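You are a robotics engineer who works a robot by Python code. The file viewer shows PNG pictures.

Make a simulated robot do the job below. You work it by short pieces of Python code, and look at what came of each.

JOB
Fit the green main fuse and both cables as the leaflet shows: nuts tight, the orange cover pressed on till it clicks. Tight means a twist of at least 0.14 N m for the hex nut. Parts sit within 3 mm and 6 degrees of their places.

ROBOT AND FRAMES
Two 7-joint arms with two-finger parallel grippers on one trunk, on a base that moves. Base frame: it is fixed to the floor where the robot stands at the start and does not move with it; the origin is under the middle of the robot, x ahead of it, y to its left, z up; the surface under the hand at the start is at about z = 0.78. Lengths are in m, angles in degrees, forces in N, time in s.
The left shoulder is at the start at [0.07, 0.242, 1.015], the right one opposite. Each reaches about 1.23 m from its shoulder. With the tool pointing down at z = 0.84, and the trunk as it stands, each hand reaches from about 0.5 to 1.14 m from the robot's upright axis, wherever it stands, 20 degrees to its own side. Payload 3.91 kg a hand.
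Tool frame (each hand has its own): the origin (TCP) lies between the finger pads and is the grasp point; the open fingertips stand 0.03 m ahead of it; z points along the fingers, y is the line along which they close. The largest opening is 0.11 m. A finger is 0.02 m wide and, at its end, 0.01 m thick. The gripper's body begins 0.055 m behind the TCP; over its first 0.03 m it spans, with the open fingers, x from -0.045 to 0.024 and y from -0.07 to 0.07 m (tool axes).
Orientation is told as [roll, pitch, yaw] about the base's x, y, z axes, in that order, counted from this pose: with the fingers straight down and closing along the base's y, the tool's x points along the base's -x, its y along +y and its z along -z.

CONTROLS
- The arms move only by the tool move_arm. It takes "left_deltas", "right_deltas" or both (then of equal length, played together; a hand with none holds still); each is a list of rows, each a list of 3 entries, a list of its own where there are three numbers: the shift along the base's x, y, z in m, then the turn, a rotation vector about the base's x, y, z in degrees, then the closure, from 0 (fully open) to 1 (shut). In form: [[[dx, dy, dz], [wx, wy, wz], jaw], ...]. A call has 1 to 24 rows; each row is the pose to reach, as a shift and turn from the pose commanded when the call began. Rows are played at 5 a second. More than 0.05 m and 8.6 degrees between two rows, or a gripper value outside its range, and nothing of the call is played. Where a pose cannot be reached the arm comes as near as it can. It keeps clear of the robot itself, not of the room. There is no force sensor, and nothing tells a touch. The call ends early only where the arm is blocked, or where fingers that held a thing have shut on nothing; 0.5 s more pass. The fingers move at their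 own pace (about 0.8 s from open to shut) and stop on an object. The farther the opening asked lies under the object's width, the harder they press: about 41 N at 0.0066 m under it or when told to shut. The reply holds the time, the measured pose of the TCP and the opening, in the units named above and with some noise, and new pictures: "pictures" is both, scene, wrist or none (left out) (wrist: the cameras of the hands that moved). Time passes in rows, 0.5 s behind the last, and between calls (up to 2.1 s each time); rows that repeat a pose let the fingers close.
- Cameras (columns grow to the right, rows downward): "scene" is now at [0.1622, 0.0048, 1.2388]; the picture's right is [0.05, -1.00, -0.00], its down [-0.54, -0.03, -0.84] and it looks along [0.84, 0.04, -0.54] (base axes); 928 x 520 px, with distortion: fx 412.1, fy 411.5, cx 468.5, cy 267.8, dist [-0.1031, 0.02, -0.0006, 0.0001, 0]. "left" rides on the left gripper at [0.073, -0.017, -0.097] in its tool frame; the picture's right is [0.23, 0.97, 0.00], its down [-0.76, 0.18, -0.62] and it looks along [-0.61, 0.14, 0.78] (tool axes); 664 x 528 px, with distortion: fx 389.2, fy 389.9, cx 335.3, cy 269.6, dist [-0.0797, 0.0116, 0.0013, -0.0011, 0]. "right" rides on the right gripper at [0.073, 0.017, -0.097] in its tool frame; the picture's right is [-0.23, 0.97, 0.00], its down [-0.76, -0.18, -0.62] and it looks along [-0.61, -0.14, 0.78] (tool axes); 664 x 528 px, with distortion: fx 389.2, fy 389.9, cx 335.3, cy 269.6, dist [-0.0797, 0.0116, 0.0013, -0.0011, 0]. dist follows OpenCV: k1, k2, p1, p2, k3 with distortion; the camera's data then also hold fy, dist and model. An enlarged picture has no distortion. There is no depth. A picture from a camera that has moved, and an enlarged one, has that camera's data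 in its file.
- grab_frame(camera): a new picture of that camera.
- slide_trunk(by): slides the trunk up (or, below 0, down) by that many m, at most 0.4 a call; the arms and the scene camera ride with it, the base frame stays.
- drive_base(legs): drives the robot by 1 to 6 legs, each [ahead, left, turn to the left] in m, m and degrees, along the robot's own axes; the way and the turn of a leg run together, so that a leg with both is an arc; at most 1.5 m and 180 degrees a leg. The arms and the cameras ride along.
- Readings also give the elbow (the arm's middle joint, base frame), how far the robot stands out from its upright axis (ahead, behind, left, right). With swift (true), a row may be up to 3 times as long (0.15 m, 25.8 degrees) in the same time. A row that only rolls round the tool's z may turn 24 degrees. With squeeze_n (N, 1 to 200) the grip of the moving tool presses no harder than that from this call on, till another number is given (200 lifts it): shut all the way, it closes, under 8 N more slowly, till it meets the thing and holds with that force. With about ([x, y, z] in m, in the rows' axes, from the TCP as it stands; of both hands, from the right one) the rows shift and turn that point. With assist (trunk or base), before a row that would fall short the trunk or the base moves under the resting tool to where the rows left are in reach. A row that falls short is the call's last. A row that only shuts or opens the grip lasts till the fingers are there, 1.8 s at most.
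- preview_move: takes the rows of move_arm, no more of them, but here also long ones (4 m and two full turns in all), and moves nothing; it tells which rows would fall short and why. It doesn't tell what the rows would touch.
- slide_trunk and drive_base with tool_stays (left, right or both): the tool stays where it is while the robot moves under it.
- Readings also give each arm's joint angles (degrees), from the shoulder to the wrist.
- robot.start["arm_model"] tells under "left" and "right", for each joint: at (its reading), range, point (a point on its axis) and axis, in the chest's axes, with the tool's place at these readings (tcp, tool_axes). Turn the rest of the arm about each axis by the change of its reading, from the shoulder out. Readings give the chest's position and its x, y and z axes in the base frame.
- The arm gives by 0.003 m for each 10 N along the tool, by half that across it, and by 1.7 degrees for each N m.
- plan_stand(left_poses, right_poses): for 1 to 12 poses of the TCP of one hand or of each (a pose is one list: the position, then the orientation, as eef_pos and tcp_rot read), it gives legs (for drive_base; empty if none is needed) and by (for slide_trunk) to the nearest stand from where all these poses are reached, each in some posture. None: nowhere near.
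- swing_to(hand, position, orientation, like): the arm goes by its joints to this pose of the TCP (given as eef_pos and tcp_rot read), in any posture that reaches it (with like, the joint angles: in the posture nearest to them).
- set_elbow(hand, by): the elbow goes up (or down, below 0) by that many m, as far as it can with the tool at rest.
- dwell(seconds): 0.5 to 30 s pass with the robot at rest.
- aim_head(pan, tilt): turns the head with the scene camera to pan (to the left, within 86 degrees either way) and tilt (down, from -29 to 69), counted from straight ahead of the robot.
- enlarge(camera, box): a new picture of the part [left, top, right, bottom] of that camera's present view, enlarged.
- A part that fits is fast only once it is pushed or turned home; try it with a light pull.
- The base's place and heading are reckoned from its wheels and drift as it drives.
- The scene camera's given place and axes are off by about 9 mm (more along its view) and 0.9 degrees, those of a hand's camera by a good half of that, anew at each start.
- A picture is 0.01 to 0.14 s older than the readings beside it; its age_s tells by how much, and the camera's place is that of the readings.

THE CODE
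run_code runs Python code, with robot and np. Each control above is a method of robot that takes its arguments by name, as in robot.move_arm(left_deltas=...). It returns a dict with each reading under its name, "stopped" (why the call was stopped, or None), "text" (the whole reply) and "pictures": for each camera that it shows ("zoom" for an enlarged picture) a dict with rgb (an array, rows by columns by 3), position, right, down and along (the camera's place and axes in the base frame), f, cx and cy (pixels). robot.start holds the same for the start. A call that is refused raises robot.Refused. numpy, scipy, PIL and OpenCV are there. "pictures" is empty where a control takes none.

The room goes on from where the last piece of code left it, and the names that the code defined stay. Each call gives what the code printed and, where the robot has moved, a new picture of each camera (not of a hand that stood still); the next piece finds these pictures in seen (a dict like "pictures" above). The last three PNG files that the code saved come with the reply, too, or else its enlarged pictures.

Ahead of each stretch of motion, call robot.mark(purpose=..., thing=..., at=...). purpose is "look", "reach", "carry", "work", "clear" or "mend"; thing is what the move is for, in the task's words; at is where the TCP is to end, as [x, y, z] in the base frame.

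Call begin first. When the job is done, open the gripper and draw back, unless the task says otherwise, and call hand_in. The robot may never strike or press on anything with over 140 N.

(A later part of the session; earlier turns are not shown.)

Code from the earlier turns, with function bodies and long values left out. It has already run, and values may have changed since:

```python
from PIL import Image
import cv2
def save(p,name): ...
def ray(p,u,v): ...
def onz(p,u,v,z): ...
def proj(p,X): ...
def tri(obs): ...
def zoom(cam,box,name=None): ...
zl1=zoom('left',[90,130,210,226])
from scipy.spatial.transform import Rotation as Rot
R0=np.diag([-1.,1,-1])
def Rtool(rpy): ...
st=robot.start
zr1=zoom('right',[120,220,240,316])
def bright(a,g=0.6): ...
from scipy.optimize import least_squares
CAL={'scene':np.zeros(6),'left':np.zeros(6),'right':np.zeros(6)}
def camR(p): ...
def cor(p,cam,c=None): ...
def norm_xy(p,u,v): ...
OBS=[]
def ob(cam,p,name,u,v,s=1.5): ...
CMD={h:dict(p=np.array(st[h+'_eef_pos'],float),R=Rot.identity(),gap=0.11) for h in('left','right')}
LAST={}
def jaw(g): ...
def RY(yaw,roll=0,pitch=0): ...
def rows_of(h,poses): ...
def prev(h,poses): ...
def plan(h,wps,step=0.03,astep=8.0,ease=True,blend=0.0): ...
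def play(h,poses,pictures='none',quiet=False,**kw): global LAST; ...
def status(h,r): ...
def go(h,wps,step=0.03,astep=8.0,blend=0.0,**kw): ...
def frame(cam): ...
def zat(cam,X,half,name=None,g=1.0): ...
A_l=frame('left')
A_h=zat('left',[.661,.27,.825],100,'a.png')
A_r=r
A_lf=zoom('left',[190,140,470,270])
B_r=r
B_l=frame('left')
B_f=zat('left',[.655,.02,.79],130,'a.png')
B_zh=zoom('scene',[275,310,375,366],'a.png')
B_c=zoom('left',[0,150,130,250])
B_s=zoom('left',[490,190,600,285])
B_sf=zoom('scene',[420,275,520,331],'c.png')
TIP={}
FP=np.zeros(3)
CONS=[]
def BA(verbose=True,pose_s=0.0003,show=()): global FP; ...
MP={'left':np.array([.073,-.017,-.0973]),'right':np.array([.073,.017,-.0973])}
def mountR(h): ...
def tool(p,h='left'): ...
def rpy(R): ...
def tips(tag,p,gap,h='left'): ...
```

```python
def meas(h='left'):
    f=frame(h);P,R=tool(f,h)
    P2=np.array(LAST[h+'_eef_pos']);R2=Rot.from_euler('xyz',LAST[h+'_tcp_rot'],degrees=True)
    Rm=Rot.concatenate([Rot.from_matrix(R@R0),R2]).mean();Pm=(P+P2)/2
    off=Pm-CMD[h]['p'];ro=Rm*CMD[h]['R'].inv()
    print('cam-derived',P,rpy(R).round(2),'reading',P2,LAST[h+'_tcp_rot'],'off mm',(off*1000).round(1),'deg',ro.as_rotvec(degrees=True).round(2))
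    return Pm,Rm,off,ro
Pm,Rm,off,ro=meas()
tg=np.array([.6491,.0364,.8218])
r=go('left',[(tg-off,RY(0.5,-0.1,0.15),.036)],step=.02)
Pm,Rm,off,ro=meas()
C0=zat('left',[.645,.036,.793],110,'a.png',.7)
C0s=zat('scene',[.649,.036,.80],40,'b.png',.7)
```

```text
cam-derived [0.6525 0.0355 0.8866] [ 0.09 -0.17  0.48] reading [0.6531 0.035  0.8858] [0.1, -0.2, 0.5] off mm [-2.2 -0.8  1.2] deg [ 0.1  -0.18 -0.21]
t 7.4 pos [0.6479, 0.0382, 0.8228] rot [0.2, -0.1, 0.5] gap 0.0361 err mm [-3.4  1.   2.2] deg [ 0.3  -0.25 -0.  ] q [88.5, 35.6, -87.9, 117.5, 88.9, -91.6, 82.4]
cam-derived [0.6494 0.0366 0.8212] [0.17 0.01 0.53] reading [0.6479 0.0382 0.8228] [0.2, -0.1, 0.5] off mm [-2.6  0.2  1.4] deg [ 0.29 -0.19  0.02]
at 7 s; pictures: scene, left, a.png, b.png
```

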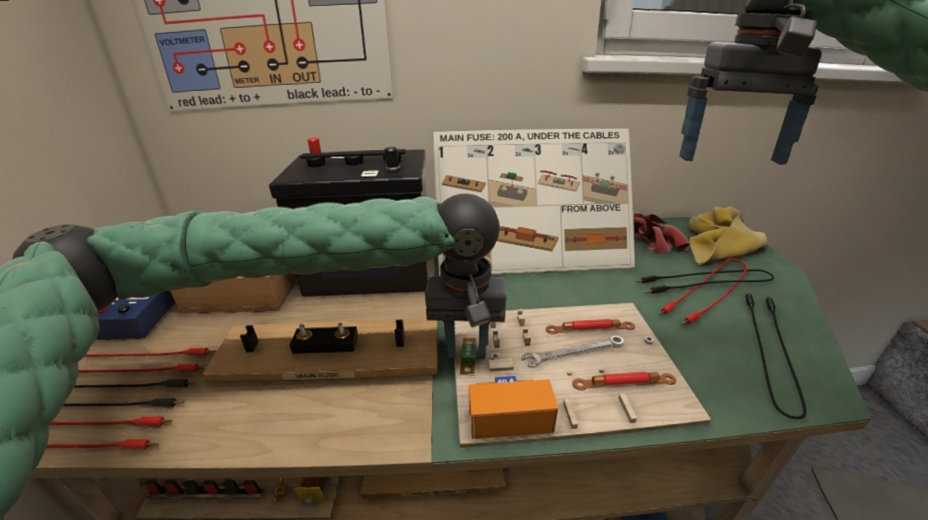

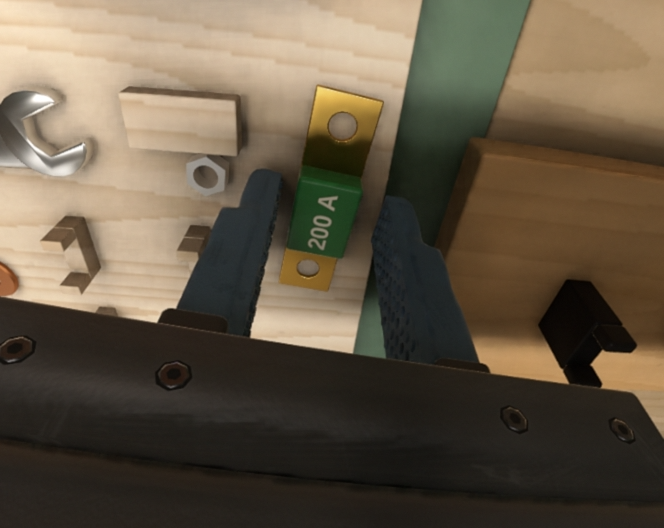

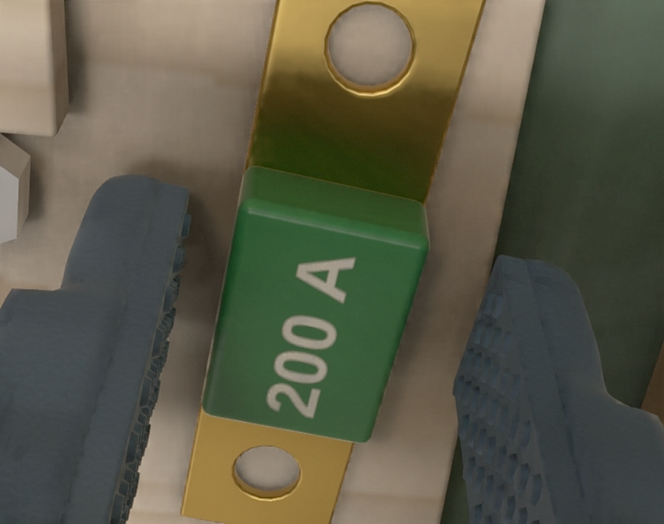

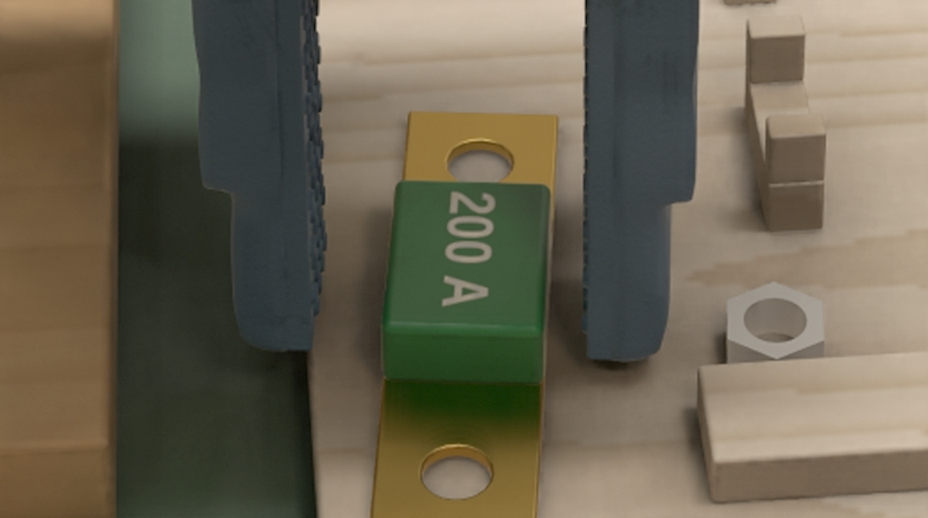

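```python
C_r=r
def wcam(p,r,h='left'):
    P=np.array(r[h+'_eef_pos']);R=Rtool(r[h+'_tcp_rot']);q=dict(p)
    q['position']=P+R@MP[h];q['right'],q['down'],q['along']=(R@mountR(h)).T
    return q
ob('left',C0,'fh_near',369.5,48.5);ob('left',C0,'fh_far',266.5,472.5);ob('left',C0,'f_c3',181,516);ob('left',C0,'C+-',189,189,2);ob('left',C0,'C++',497,255,2);ob('left',C0,'C-+',455,390,4)
ob('scene',C0s,'fh_near',457,472);ob('scene',C0s,'nut1',775,320);ob('scene',C0s,'f_c3',558,116);ob('scene',C0s,'f_c4',409,112);ob('scene',C0s,'C++',310,351,2);ob('scene',C0s,'C+-',588,359,2)
STOPS=[('l',st,zl1),('A',A_r,A_lf),('B',B_r,B_f),('C',C_r,C0)]
def setmode(mode):
    for o in OBS:
        o.setdefault('p0',o['p'])
        if o['cam']=='scene':continue
        r_=st if o['cam']=='right' else [r_ for t,r_,p in STOPS if np.allclose(p['position'],o['p0']['position'])][0]
        o['p']=wcam(o['p0'],r_,o['cam']) if mode else o['p0'];o['M']=camR(o['p']);o['o']=np.array(o['p']['position'])
    for t,r_,p in STOPS: tips(t,wcam(p,r_) if mode else p,r_['left_finger_gap'])
    tips('r',wcam(zr1,st,'right') if mode else zr1,.1098,'right')
for mode in (0,1):
    setmode(mode);print('MODE',mode)
    PT=BA(False,show=['l++','r+-','A++','A+-','B++','B+-','C++','C+-','fh_near','fh_far','nut1','sL','sR','c1L'])
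print(C0s['position'],C0['age_s'],C0s['age_s'])
```

```text
MODE 0
scene [ 0.87 -0.72  0.31] [  0.4 -10.2   5.5] +- [0.13 0.09 0.04] [1.1 1.5 0.5]
left [ 0.18 -0.35  0.06] [3.2 2.2 3.9] +- [0.2  0.14 0.09] [0.4 0.6 0.6]
right [0.44 0.04 0.16] [ 4.  -3.7  4.7] +- [0.19 0.17 0.16] [0.6 0.6 0.8]
finger [-0.1841  0.8749 -0.0218]
l++   [('l', 0.2, -0.1), ('s', -0.3, 0.1)]
r+-   [('r', -0.0, 0.0), ('s', -0.1, 0.4)]
A++   [('s', -0.5, -0.4), ('l', -0.3, -0.1)]
A+-   [('s', 0.0, -0.7), ('l', -0.1, 0.1)]
B++   [('s', -0.7, -0.1), ('l', -0.3, -0.2)]
B+-   [('s', -0.7, -0.2), ('l', -0.1, 0.3)]
C++   [('l', 0.2, -0.1), ('s', 1.6, 0.3)]
C+-   [('l', -0.1, -0.1), ('s', 1.4, 0.2)]
fh_near [0.6189 0.0356 0.7906] [0.5 0.3 0.9] [('l', -0.6, 0.3), ('s', 0.2, 0.1), ('l', 1.3, -0.3), ('s', 0.1, -0.0)]
fh_far [0.6797 0.0357 0.7906] [0.6 0.4 0.9] [('l', -0.6, 0.0), ('s', 0.4, 0.1), ('l', 1.1, 0.3)]
nut1 [ 0.6445 -0.0063  0.7951] [0.7 0.3 1. ] [('l', -0.2, 0.1), ('s', -0.1, 0.1), ('s', -0.1, 0.0)]
sL [0.6487 0.2969 0.8417] [0.6 0.4 0.8] [('l', 0.1, -0.1), ('s', 0.1, -0.0), ('s', 0.1, -0.0)]
sR [0.6556 0.2364 0.8417] [0.6 0.4 0.8] [('l', 0.2, -0.0), ('s', -0.1, -0.0), ('s', 0.0, -0.0)]
c1L [ 0.7169 -0.1026  0.7918] [1.  0.6 1.3] [('r', 0.1, 0.4), ('s', 0.3, -0.2), ('l', 0.1, -0.2)]
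MODE 1
scene [ 0.61 -0.93  0.2 ] [  2.2 -12.9   7.3] +- [0.12 0.08 0.03] [1.  1.4 0.4]
left [-0.14  0.23  0.07] [1.6 1.4 4. ] +- [0.2  0.13 0.08] [0.4 0.6 0.6]
right [ 0.53 -0.1   0.05] [ 4.4 -3.6  4.9] +- [0.19 0.17 0.16] [0.6 0.6 0.8]
finger [-0.2082  0.8673 -0.0341]
l++   [('l', 0.1, 0.0), ('s', 0.3, -0.6)]
r+-   [('r', -0.0, -0.0), ('s', -0.0, 0.0)]
A++   [('s', -0.1, 0.1), ('l', -0.2, -0.1)]
A+-   [('s', 0.4, -0.1), ('l', 0.0, 0.1)]
B++   [('s', 0.1, 0.2), ('l', -0.2, -0.1)]
B+-   [('s', 0.1, 0.2), ('l', 0.1, 0.3)]
C++   [('l', 0.4, -0.0), ('s', -0.0, 0.0)]
C+-   [('l', 0.1, -0.1), ('s', -0.0, 0.0)]
fh_near [0.619  0.0359 0.7904] [0.5 0.2 0.9] [('l', 0.1, -0.3), ('s', 0.0, 0.2), ('l', -0.1, 0.4), ('s', 0.0, 0.1)]
fh_far [0.6799 0.0365 0.7904] [0.6 0.3 0.9] [('l', 0.1, -0.3), ('s', 0.1, -0.1), ('l', -0.0, 0.1)]
nut1 [ 0.6455 -0.006   0.7942] [0.7 0.3 1. ] [('l', 0.0, 0.1), ('s', 0.0, 0.1), ('s', 0.0, -0.0)]
sL [0.6477 0.2967 0.8417] [0.6 0.4 0.8] [('l', 0.1, -0.0), ('s', 0.0, 0.0), ('s', 0.1, -0.0)]
sR [0.6548 0.2363 0.8417] [0.6 0.3 0.7] [('l', 0.1, -0.0), ('s', -0.0, -0.0), ('s', 0.1, -0.0)]
c1L [ 0.7184 -0.1018  0.7903] [1.  0.6 1.2] [('r', -0.0, 0.3), ('s', 0.1, -0.1), ('l', 0.1, -0.1)]
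[0.1623 0.003  1.2398] 0.138 0.115
at 7 s; pictures: none, as the robot has not moved
```

```python
def frame(cam):
    p=robot.grab_frame(camera=cam)['pictures'][cam]
    return p if cam=='scene' else wcam(p,LAST,cam)
def zoom(cam,box,name=None):
    p=robot.enlarge(camera=cam,box=list(box))['pictures']['zoom']
    if name: save(p,name)
    return p if cam=='scene' else wcam(p,LAST,cam)
def meas(h='left'):
    Pm=np.array(LAST[h+'_eef_pos']);Rm=Rot.from_euler('xyz',LAST[h+'_tcp_rot'],degrees=True)
    return Pm,Rm,Pm-CMD[h]['p'],Rm*CMD[h]['R'].inv()
c=CMD['left'];p1=c['p']+[.001,-.0018,-.0007]
r=play('left',[(p1,c['R'],.028),(p1,c['R'],0.0)],squeeze_n=25)
C1_r=r
C1=zat('left',[.641,.036,.793],125,'a.png',.7)
C1s=zat('scene',[.649,.036,.795],40,'b.png',.7)
```

```text
t 8.4 pos [0.6483, 0.0365, 0.8213] rot [-0.2, 0.3, 0.5] gap 0.0209 err mm [-4.   1.1  1.4] deg [-0.1   0.15  0.  ] q [88.3, 35.5, -87.8, 117.3, 89.0, -91.5, 82.2]
at 8 s; pictures: scene, left, a.png, b.png
```

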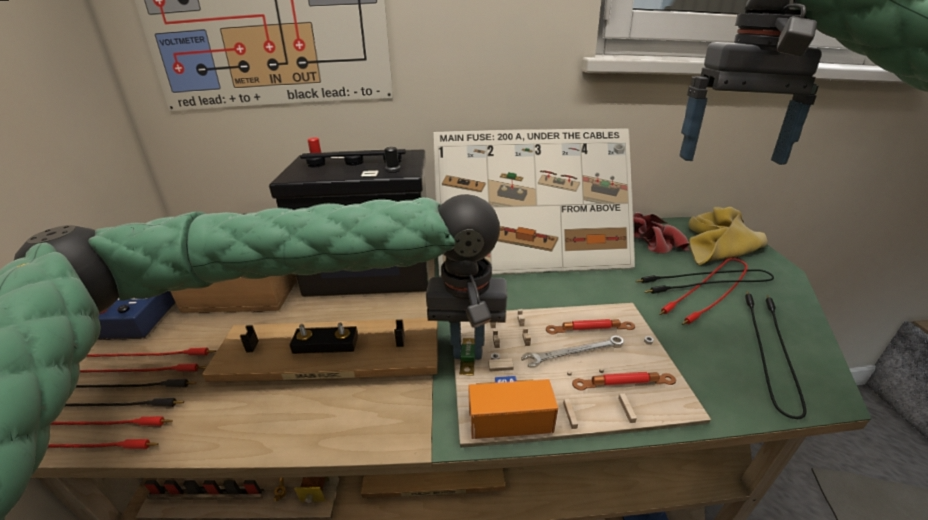

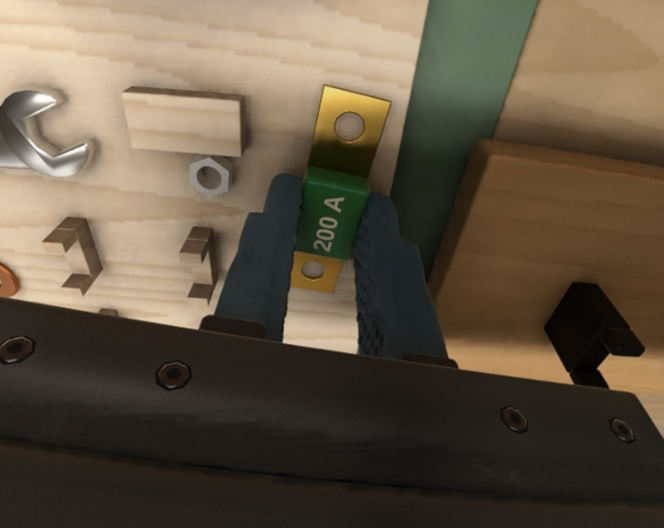

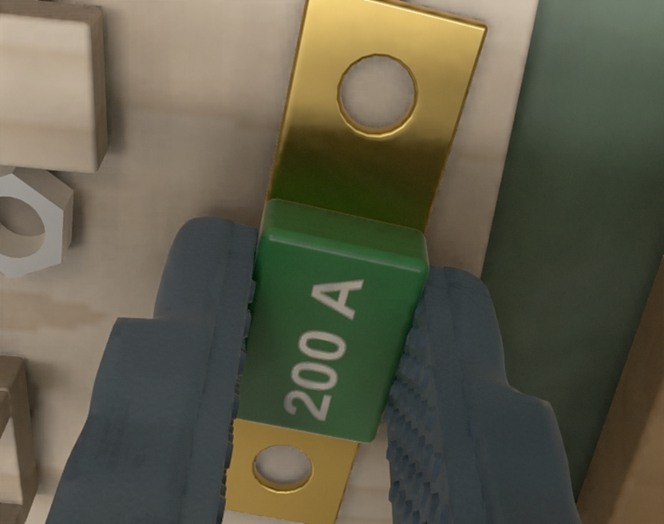

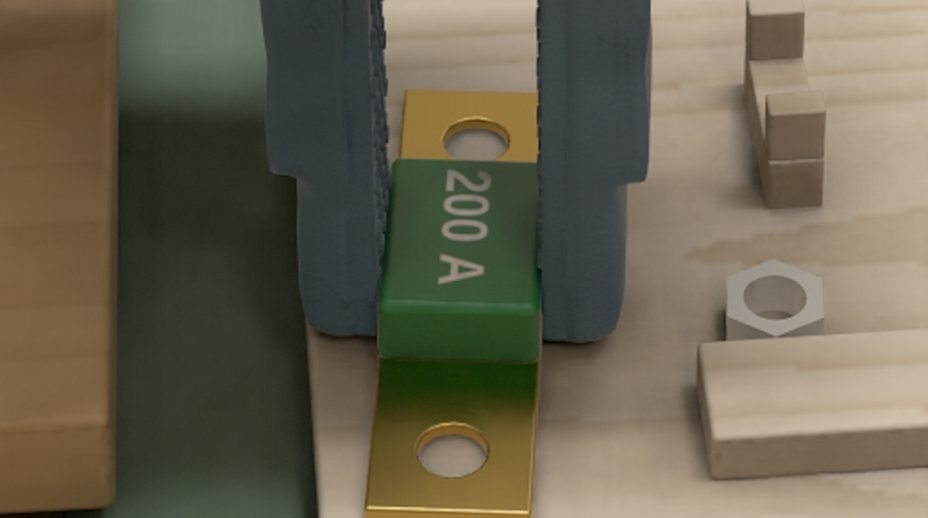

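```python
def TL(h='left',r=None):
    r=r or LAST;return np.array(r[h+'_eef_pos']),Rtool(r[h+'_tcp_rot'])
def tri2(pw,a,ps,b,h='left'):
    X,e=tri([(cor(pw,h),*a),(cor(ps,'scene'),*b)]);P,R=TL(h)
    print('world',X,'tool',R.T@(X-P),'miss mm',round(2000*e[0],2));return X
tri2(C1,(377,95),C1s,(452,450));tri2(C1,(282,468),C1s,(477,141))
mid=(PT['sL']+PT['sR'])/2;d=PT['sL']-PT['sR'];HY=np.degrees(np.arctan2(-d[0],d[1]));print(mid,HY)
robot.mark(purpose='carry',thing='green main fuse',at=[float(mid[0]),float(mid[1]),0.855])
Pm,Rm,off,ro=meas();off=np.array([-.002,.001,.0015])
p0=CMD['left']['p']
r=go('left',[(p0+[0,0,.045],None,None),(p0+[0,.05,.085],RY(-15),None),(np.r_[mid[:2],.908]-[0,.02,0],RY(-75),None),(np.r_[mid[:2],.881]-off,RY(HY-90),None)],step=.025,blend=1)
D_r=r
D=zat('left',mid+[0,.006,0],130,'a.png',.7)
Ds=zat('scene',mid,50,'b.png',.7)
```

```text
world [0.6175 0.0361 0.7917] tool [0.0306 0.     0.0298] miss mm 0.56
world [0.6789 0.0366 0.7905] tool [-0.0307 -0.0001  0.0306] miss mm 0.24
[0.6512 0.2665 0.8417] 6.686799650796038
t 12.5 pos [0.6494, 0.2643, 0.8824] rot [0.0, 0.1, -83.2] gap 0.0209 err mm [-3.8 -1.2  2.9] deg [0.1  0.01 0.11] q [89.8, 59.1, -81.8, 121.5, 93.7, -96.8, -20.5]
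at 12 s; pictures: scene, left, a.png, b.png
```

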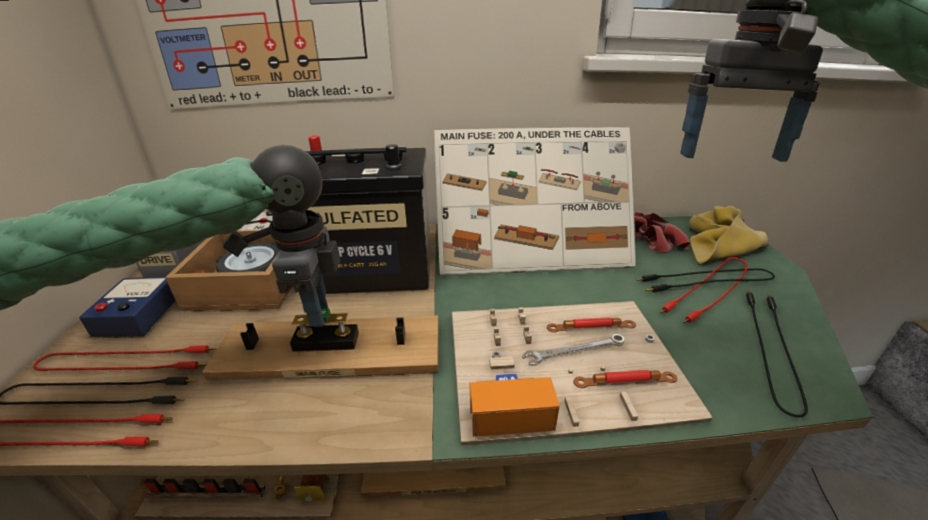

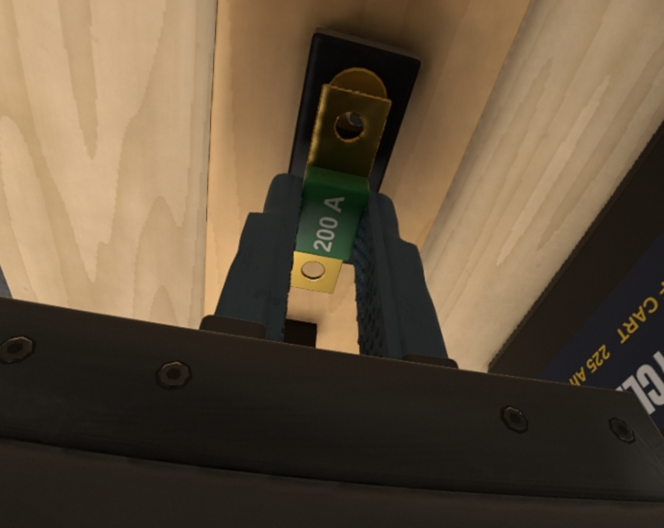

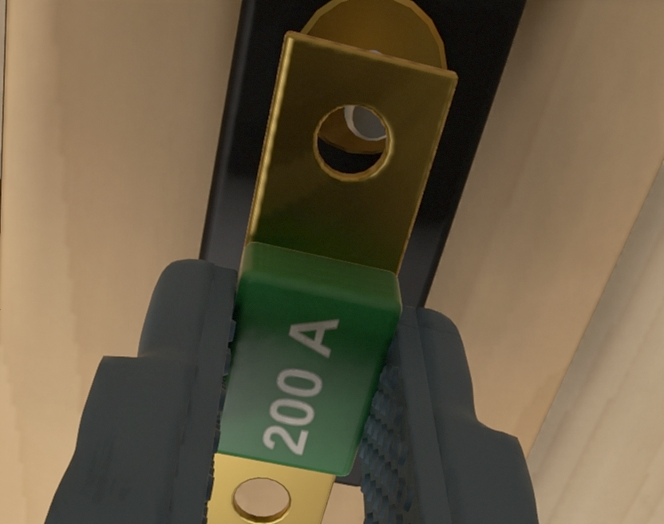

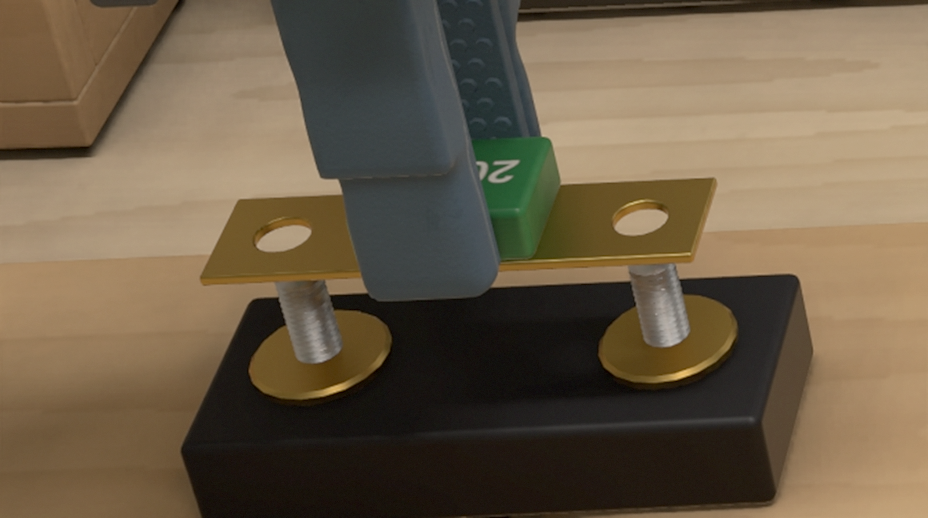

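```python
hL=tri2(D,(353,142),Ds,(283,235));hR=tri2(D,(261.5,501),Ds,(640,218))
def draw(p,cam,circles,name=None,g=.7,pts=()):
    im=bright(p['rgb'],g).copy();q=cor(p,cam)
    for X,rad,col in circles:
        for a in np.linspace(0,2*np.pi,40,endpoint=False):
            u,v=proj(q,np.array(X)+rad*np.array([np.cos(a),np.sin(a),0]));cv2.circle(im,(int(round(u)),int(round(v))),1,col,-1)
        u,v=proj(q,X);cv2.drawMarker(im,(int(round(u)),int(round(v))),col,0,8,1)
    for X,col in pts:
        u,v=proj(q,X);cv2.drawMarker(im,(int(round(u)),int(round(v))),col,0,10,1)
    if name: Image.fromarray(im).save(name)
    return im
D2=zoom('left',[295,55,420,155])
RED=(255,0,0);GRN=(0,255,0);CY=(0,255,255)
Image.fromarray(np.hstack([bright(D2['rgb'],.6),draw(D2,'left',[(PT['sL'],.003,RED),(PT['pL'],.0115,GRN),(hL,.0046,CY)],g=.6)])).save('a.png')
draw(Ds,'scene',[(PT['sL'],.003,RED),(PT['pL'],.0115,GRN),(PT['sR'],.003,RED),(PT['pR'],.0115,GRN),(hL,.0046,CY),(hR,.0046,CY)],'b.png')
print(PT['sL']-hL,PT['sR']-hR)
```

```text
world [0.6453 0.295  0.8515] tool [ 0.0309 -0.0004  0.0309] miss mm 1.33
world [0.6524 0.2345 0.8519] tool [-0.03   -0.0005  0.0304] miss mm 1.39
[ 0.0024  0.0017 -0.0098] [ 0.0023  0.0018 -0.0102]
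at 12 s; pictures: a.png, b.png
```

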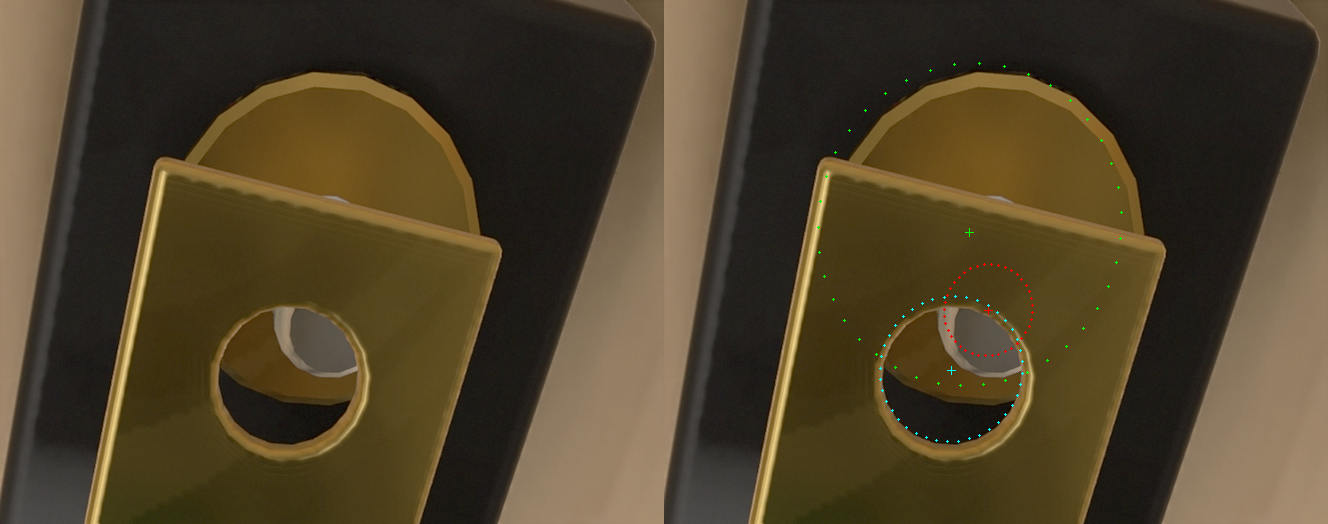

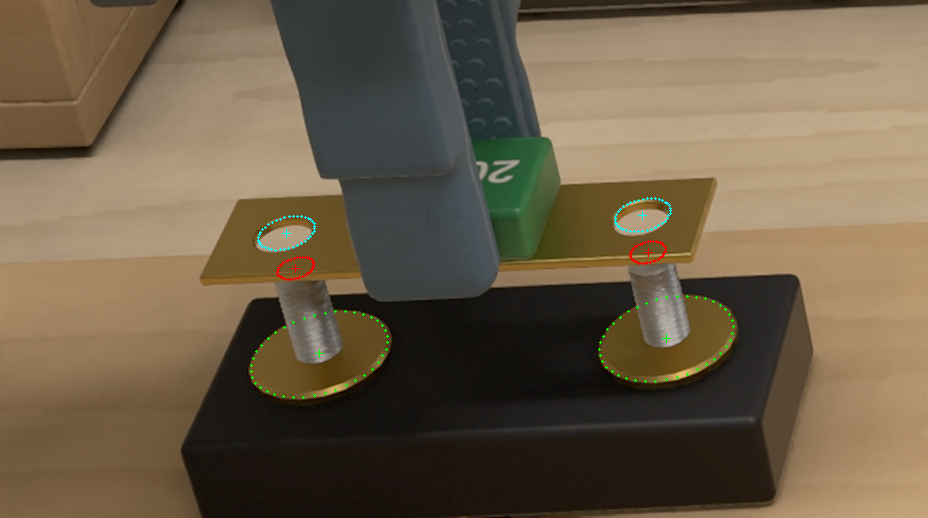

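```python
sL=tri2(D2,(334,324),Ds,(295.5,268.5));hL=tri2(D2,(290,379),Ds,(283,235));pL=tri2(D2,(319,248),Ds,(320,354))
print(sL-hL)
ob('left',D2,'sL',334,324,2);ob('left',D2,'pL',319,248,4);ob('left',D2,'DhL',290,379);ob('scene',Ds,'DhL',283,235);ob('left',D,'DhR',261.5,501);ob('scene',Ds,'DhR',640,218)
ob('scene',Ds,'pL',320,354);ob('scene',Ds,'pR',667,338.5)
PT=BA(False,show=['sL','sR','pL','pR','DhL','DhR','fh_near','nut1','C++','A++'])
print(PT['sL']-PT['DhL'],PT['sR']-PT['DhR'])
```

```text
world [0.6483 0.2965 0.8415] tool [0.032  0.0027 0.041 ] miss mm 1.11
world [0.6453 0.295  0.8515] tool [ 0.0309 -0.0005  0.0309] miss mm 1.23
world [0.6482 0.2963 0.8222] tool [0.0319 0.0026 0.0603] miss mm 1.38
[ 0.003   0.0015 -0.0101]
scene [ 0.73 -0.84  0.21] [  1.3 -11.6   7.7] +- [0.12 0.08 0.03] [1.  1.4 0.4]
left [-0.38  0.09  0.05] [1.8 0.8 3.9] +- [0.15 0.12 0.08] [0.4 0.5 0.6]
right [ 0.54 -0.08  0.06] [ 4.4 -3.5  4.9] +- [0.18 0.17 0.16] [0.6 0.6 0.8]
finger [-0.215   0.836  -0.0391]
sL [0.6483 0.2964 0.8417] [0.3 0.3 0.6] [('l', -0.0, 0.1), ('s', 0.1, -0.1), ('s', 0.1, -0.1), ('l', -0.2, -0.3)]
sR [0.6552 0.236  0.8417] [0.4 0.3 0.6] [('l', 0.0, -0.0), ('s', -0.0, 0.0), ('s', 0.1, -0.0)]
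pL [0.6479 0.2962 0.8225] [0.4 0.3 0.7] [('l', -0.3, 0.2), ('s', 0.1, -0.0), ('l', -0.4, -0.6), ('s', 0.0, -0.2)]
pR [0.6548 0.2359 0.8224] [0.5 0.3 0.8] [('l', -0.1, 0.0), ('s', 0.0, 0.1), ('s', -0.1, -0.1)]
DhL [0.6454 0.2948 0.8515] [0.4 0.3 0.8] [('l', -0.1, -0.2), ('s', 0.3, -0.2)]
DhR [0.6525 0.2343 0.852 ] [0.4 0.4 0.7] [('l', -0.2, -0.4), ('s', 0.2, -0.4)]
fh_near [0.619  0.0358 0.7908] [0.5 0.2 0.8] [('l', 0.2, -0.4), ('s', 0.1, 0.2), ('l', -0.1, 0.6), ('s', 0.0, 0.1)]
nut1 [ 0.6455 -0.0061  0.7946] [0.6 0.3 0.9] [('l', 0.1, 0.1), ('s', 0.0, 0.1), ('s', 0.0, -0.0)]
C++   [('l', 0.5, 0.0), ('s', -0.1, 0.3)]
A++   [('s', -0.5, 0.2), ('l', -0.1, 0.0)]
[ 0.0028  0.0016 -0.0098] [ 0.0027  0.0017 -0.0103]
at 12 s; pictures: none, as the robot has not moved
```

```python
p0=CMD['left']['p']
r=play('left',[(p0+[.002,.0011,-.003],CMD['left']['R'],0),(p0+[.0029,.0016,-.0062],CMD['left']['R'],0),(p0+[.0029,.0016,-.0065],CMD['left']['R'],0)])
E2=zoom('left',[295,55,420,155]);Image.fromarray(bright(E2['rgb'])).save('a.png')
Es=zat('scene',mid,50,'b.png',.7)
```

```text
t 13.3 pos [0.6537, 0.2661, 0.8754] rot [0.0, 0.1, -83.2] gap 0.0209 err mm [-2.4 -1.   2.4] deg [0.1  0.01 0.11] q [89.2, 59.0, -82.0, 121.0, 93.0, -96.3, -21.0]
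at 13 s; pictures: scene, left, a.png, b.png
```

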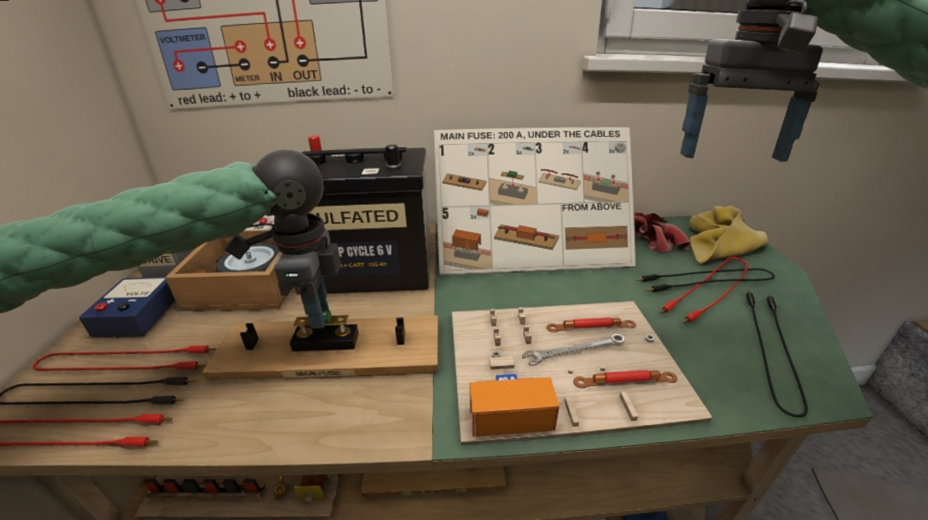

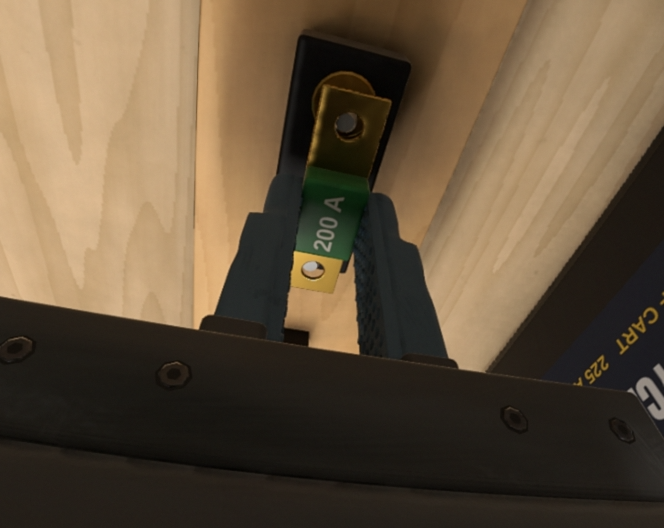

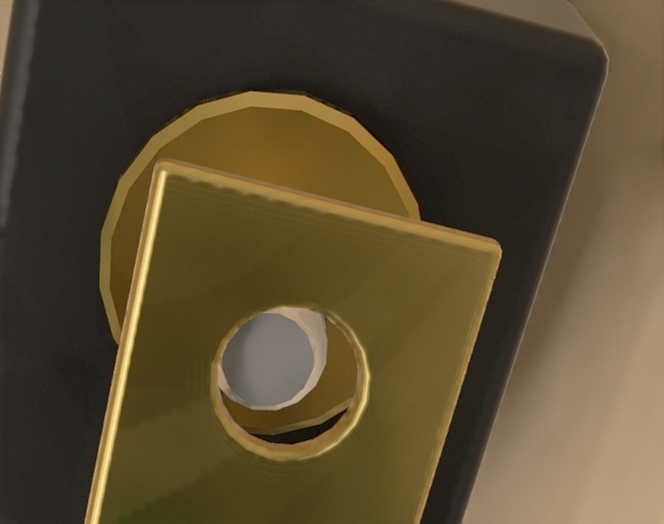

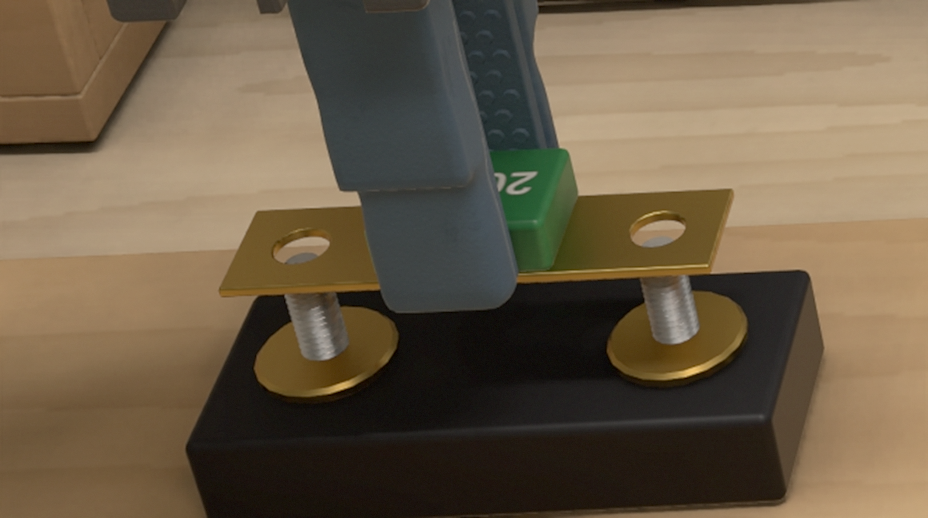

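```python
sL=tri2(E2,(268,359),Es,(302,264));hL=tri2(E2,(290,379),Es,(301,245));print(sL-hL)
E3=zoom('left',[270,230,380,320]);Image.fromarray(bright(E3['rgb'],.9)).save('a.png')
print(LAST['text'])
```

```text
world [0.6484 0.2964 0.8415] tool [ 0.0307 -0.0017  0.0339] miss mm 0.48
world [0.6498 0.2966 0.8445] tool [ 0.0306 -0.0003  0.0309] miss mm 0.36
[-0.0014 -0.0001 -0.003 ]
clock: 13.3
left_eef_pos: [0.6537, 0.2661, 0.8754]
left_tcp_rot: [0.0, 0.1, -83.2]
left_finger_gap: 0.0209
left_joint angles: [89.2, 59.0, -82.0, 121.0, 93.0, -96.3, -21.0]
left_elbow: [0.379, 0.6872, 1.0118]
right_eef_pos: [0.6807, -0.2974, 1.129]
right_tcp_rot: [0.0, 0.1, 0.0]
right_finger_gap: 0.1098
right_joint angles: [102.5, 53.8, -70.3, 107.2, -73.1, 115.5, -121.5]
right_elbow: [0.4053, -0.6575, 1.0969]
left joints allow a turn about the tool's z of: [150.0, -190.0]
trunk travel left (down, up): [-0.46, 0.48]
robot x, y, heading: [0.0045, 0.0004, -0.0]
stands out: [0.744, 0.27, 0.772, 0.751]
chest position: [0.0088, -0.0, 1.011]
chest axes: [[1.0, 0.0, -0.0087], [0.0, 1.0, -0.0001], [0.0087, 0.0001, 1.0]]
head pan, tilt: [2.8, 31.9]
at 13 s; pictures: a.png
```

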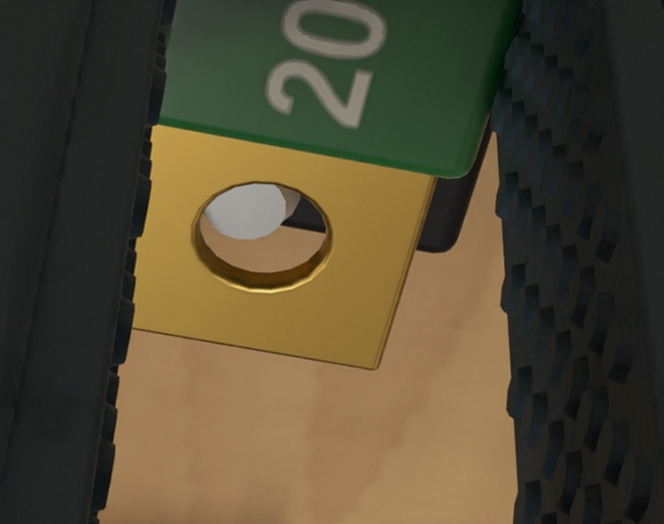

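```python
p0=CMD['left']['p'];Rc=CMD['left']['R']
r=play('left',[(p0+[-.0012,-.0001,-.0005],Rc,0),(p0+[-.0013,-.0001,-.002],Rc,0),(p0+[-.0013,-.0001,-.004],Rc,0),(p0+[-.0013,-.0001,-.006],Rc,0)])
E2=zoom('left',[250,60,430,310]);Image.fromarray(bright(E2['rgb'])).save('a.png')
Es=zat('scene',mid,50,'b.png',.7)
```

```text
t 14.3 pos [0.6529, 0.2675, 0.8698] rot [0.1, 0.1, -83.2] gap 0.0209 err mm [-1.9  0.5  2.8] deg [ 0.11 -0.09  0.11] q [88.8, 59.2, -82.1, 121.2, 92.6, -96.0, -21.0]
at 14 s; pictures: scene, left, a.png, b.png
```

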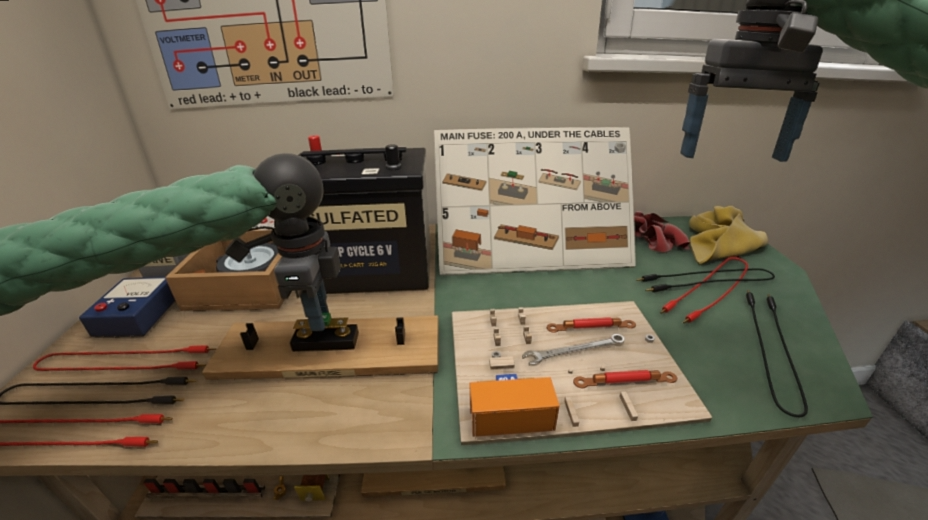

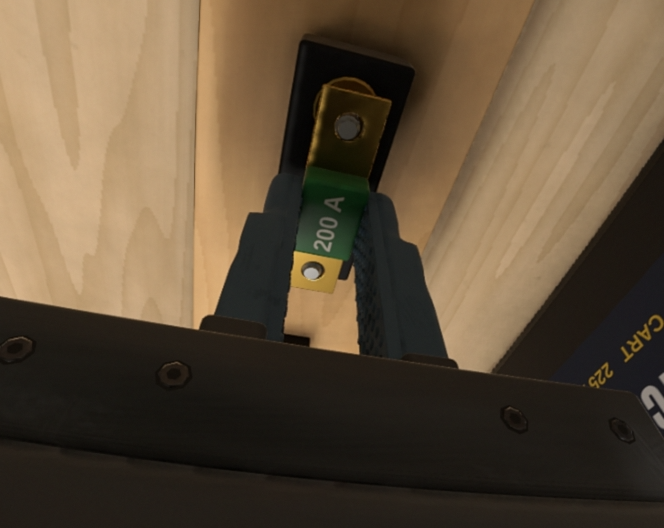

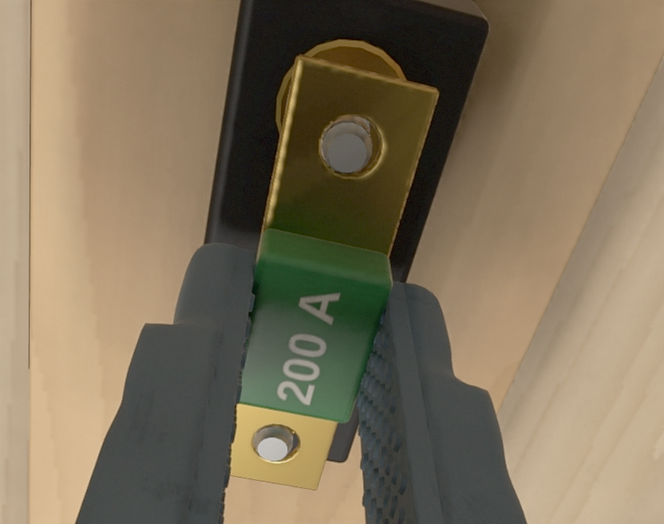

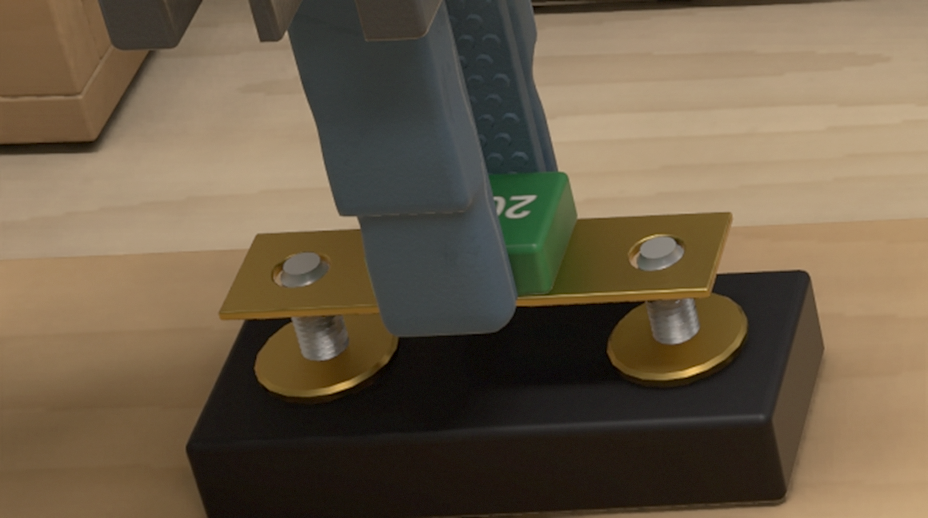

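```python
p0=CMD['left']['p']
r=go('left',[(p0+[-.0005,-.0004,-.004],None,0),(p0+[-.0006,-.0005,-.0153],None,0)],step=.004)
E2=zoom('left',[250,60,430,310]);Image.fromarray(bright(E2['rgb'])).save('a.png')
Es=zat('scene',mid-[0,0,.01],50,'b.png',.7)
```

```text
t 15.6 pos [0.6525, 0.2664, 0.8539] rot [-0.1, 0.1, -83.2] gap 0.0209 err mm [-1.7 -0.1  2.2] deg [0.09 0.11 0.11] q [87.6, 59.2, -82.5, 121.3, 91.4, -95.2, -21.1]
at 16 s; pictures: scene, left, a.png, b.png
```

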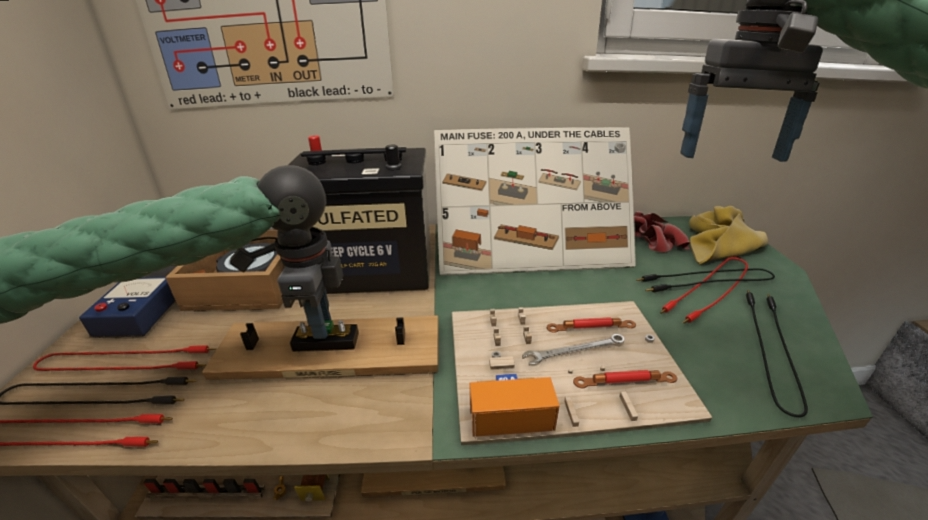

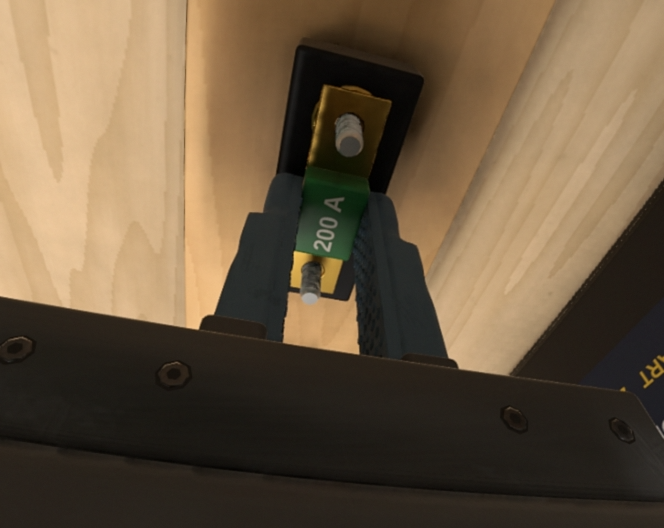

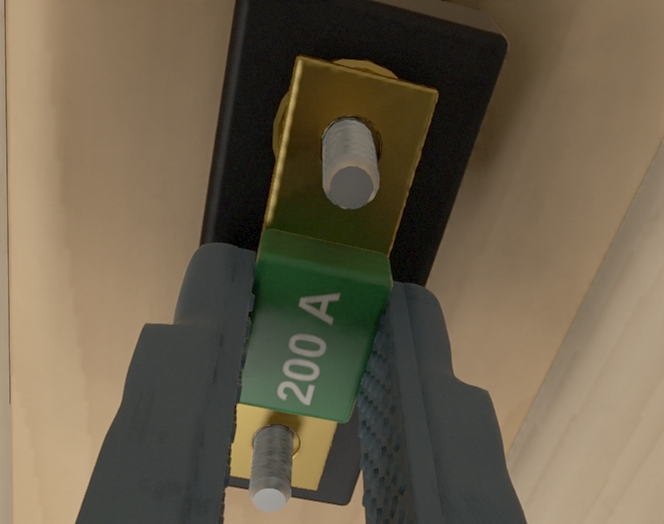

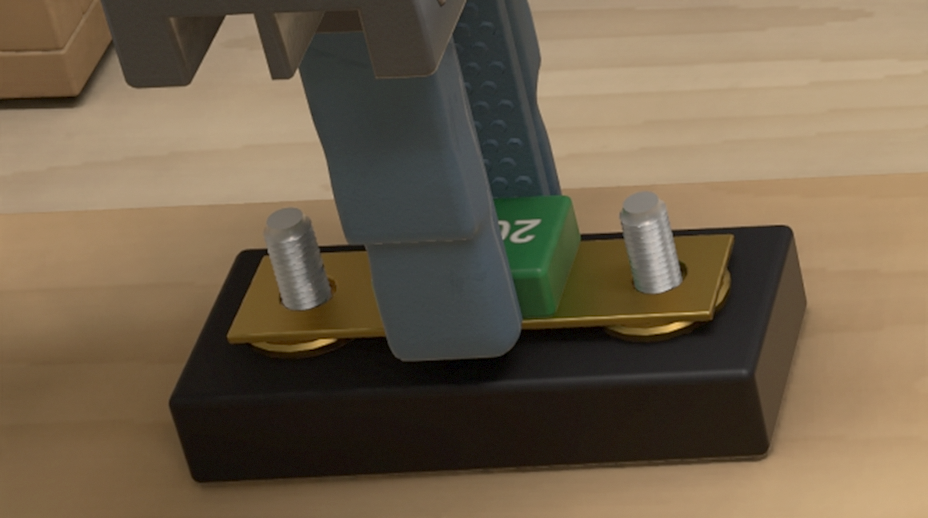

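```python
ob('left',E2,'sL',350,186);ob('left',E2,'sR',269,501);ob('scene',Es,'sL',285.5,219);ob('scene',Es,'sR',641,202.5)
PT=BA(False,show=['sL','sR','c1L','c1R'])
d=PT['c1R']-PT['c1L'];print(np.linalg.norm(d));d/=np.linalg.norm(d);y1=np.degrees(np.arctan2(d[0],-d[1]));g1=PT['c1L']+.05*d;print(y1,g1)
p0=CMD['left']['p'];Rc=CMD['left']['R']
robot.mark(purpose='clear',thing='green main fuse',at=list(map(float,p0+[0,0,.05])))
r=play('left',[(p0-[0,0,.0005],Rc,.036)])
robot.mark(purpose='reach',thing='cable',at=[float(g1[0]),float(g1[1]),0.822])
off=np.array([-.003,0,.0015])
r=go('left',[(p0+[0,0,.04],None,None),(p0+[.01,-.06,.055],None,None),([g1[0],g1[1]+.05,.895],None,None),(np.r_[g1[:2],.865]-off,RY(y1-90),None)],blend=1)
F=zoom('left',[200,0,500,240],'a.png')
Fs=zat('scene',g1+[0,-.015,0],60,'b.png',.8)
```

```text
scene [ 0.72 -0.86  0.2 ] [  1.4 -11.8   7.7] +- [0.12 0.08 0.03] [1.  1.4 0.4]
left [-0.32  0.11  0.05] [1.8 0.9 3.9] +- [0.14 0.12 0.08] [0.4 0.5 0.6]
right [ 0.54 -0.08  0.06] [ 4.4 -3.5  4.9] +- [0.18 0.17 0.16] [0.6 0.6 0.8]
finger [-0.2218  0.8442 -0.0376]
sL [0.6482 0.2965 0.8415] [0.3 0.2 0.6] [('l', 0.1, 0.1), ('s', 0.0, 0.0), ('s', 0.0, 0.0), ('l', -0.2, -0.6), ('l', 0.2, 0.6), ('s', 0.1, 0.0)]
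sR [0.6552 0.2362 0.8415] [0.3 0.2 0.6] [('l', 0.2, 0.1), ('s', -0.1, 0.0), ('s', 0.0, 0.0), ('l', -0.1, 0.3), ('s', 0.1, 0.1)]
c1L [ 0.7183 -0.1019  0.7908] [0.9 0.6 1.2] [('r', 0.0, 0.3), ('s', 0.2, -0.2), ('l', 0.1, -0.1)]
c1R [ 0.7331 -0.2363  0.7908] [1.3 0.8 1.2] [('r', -0.0, -0.3), ('s', 0.0, -0.2)]
0.13516031469833037
6.288487885019631 [ 0.7238 -0.1516  0.7908]
t 16.2 pos [0.6523, 0.267, 0.8539] rot [-0.1, 0.1, -83.2] gap 0.0359 err mm [-1.9  0.5  2.7] deg [0.09 0.11 0.11] q [87.5, 59.2, -82.6, 121.3, 91.3, -95.1, -21.1]
t 20.7 pos [0.7246, -0.1525, 0.8631] rot [0.1, 0.0, -83.7] gap 0.0359 err mm [-2.2 -0.9 -0.4] deg [ 0.01 -0.1   0.01] q [90.7, 13.9, -85.6, 95.3, 90.6, -94.3, -2.2]
at 21 s; pictures: scene, left, a.png, b.png
```

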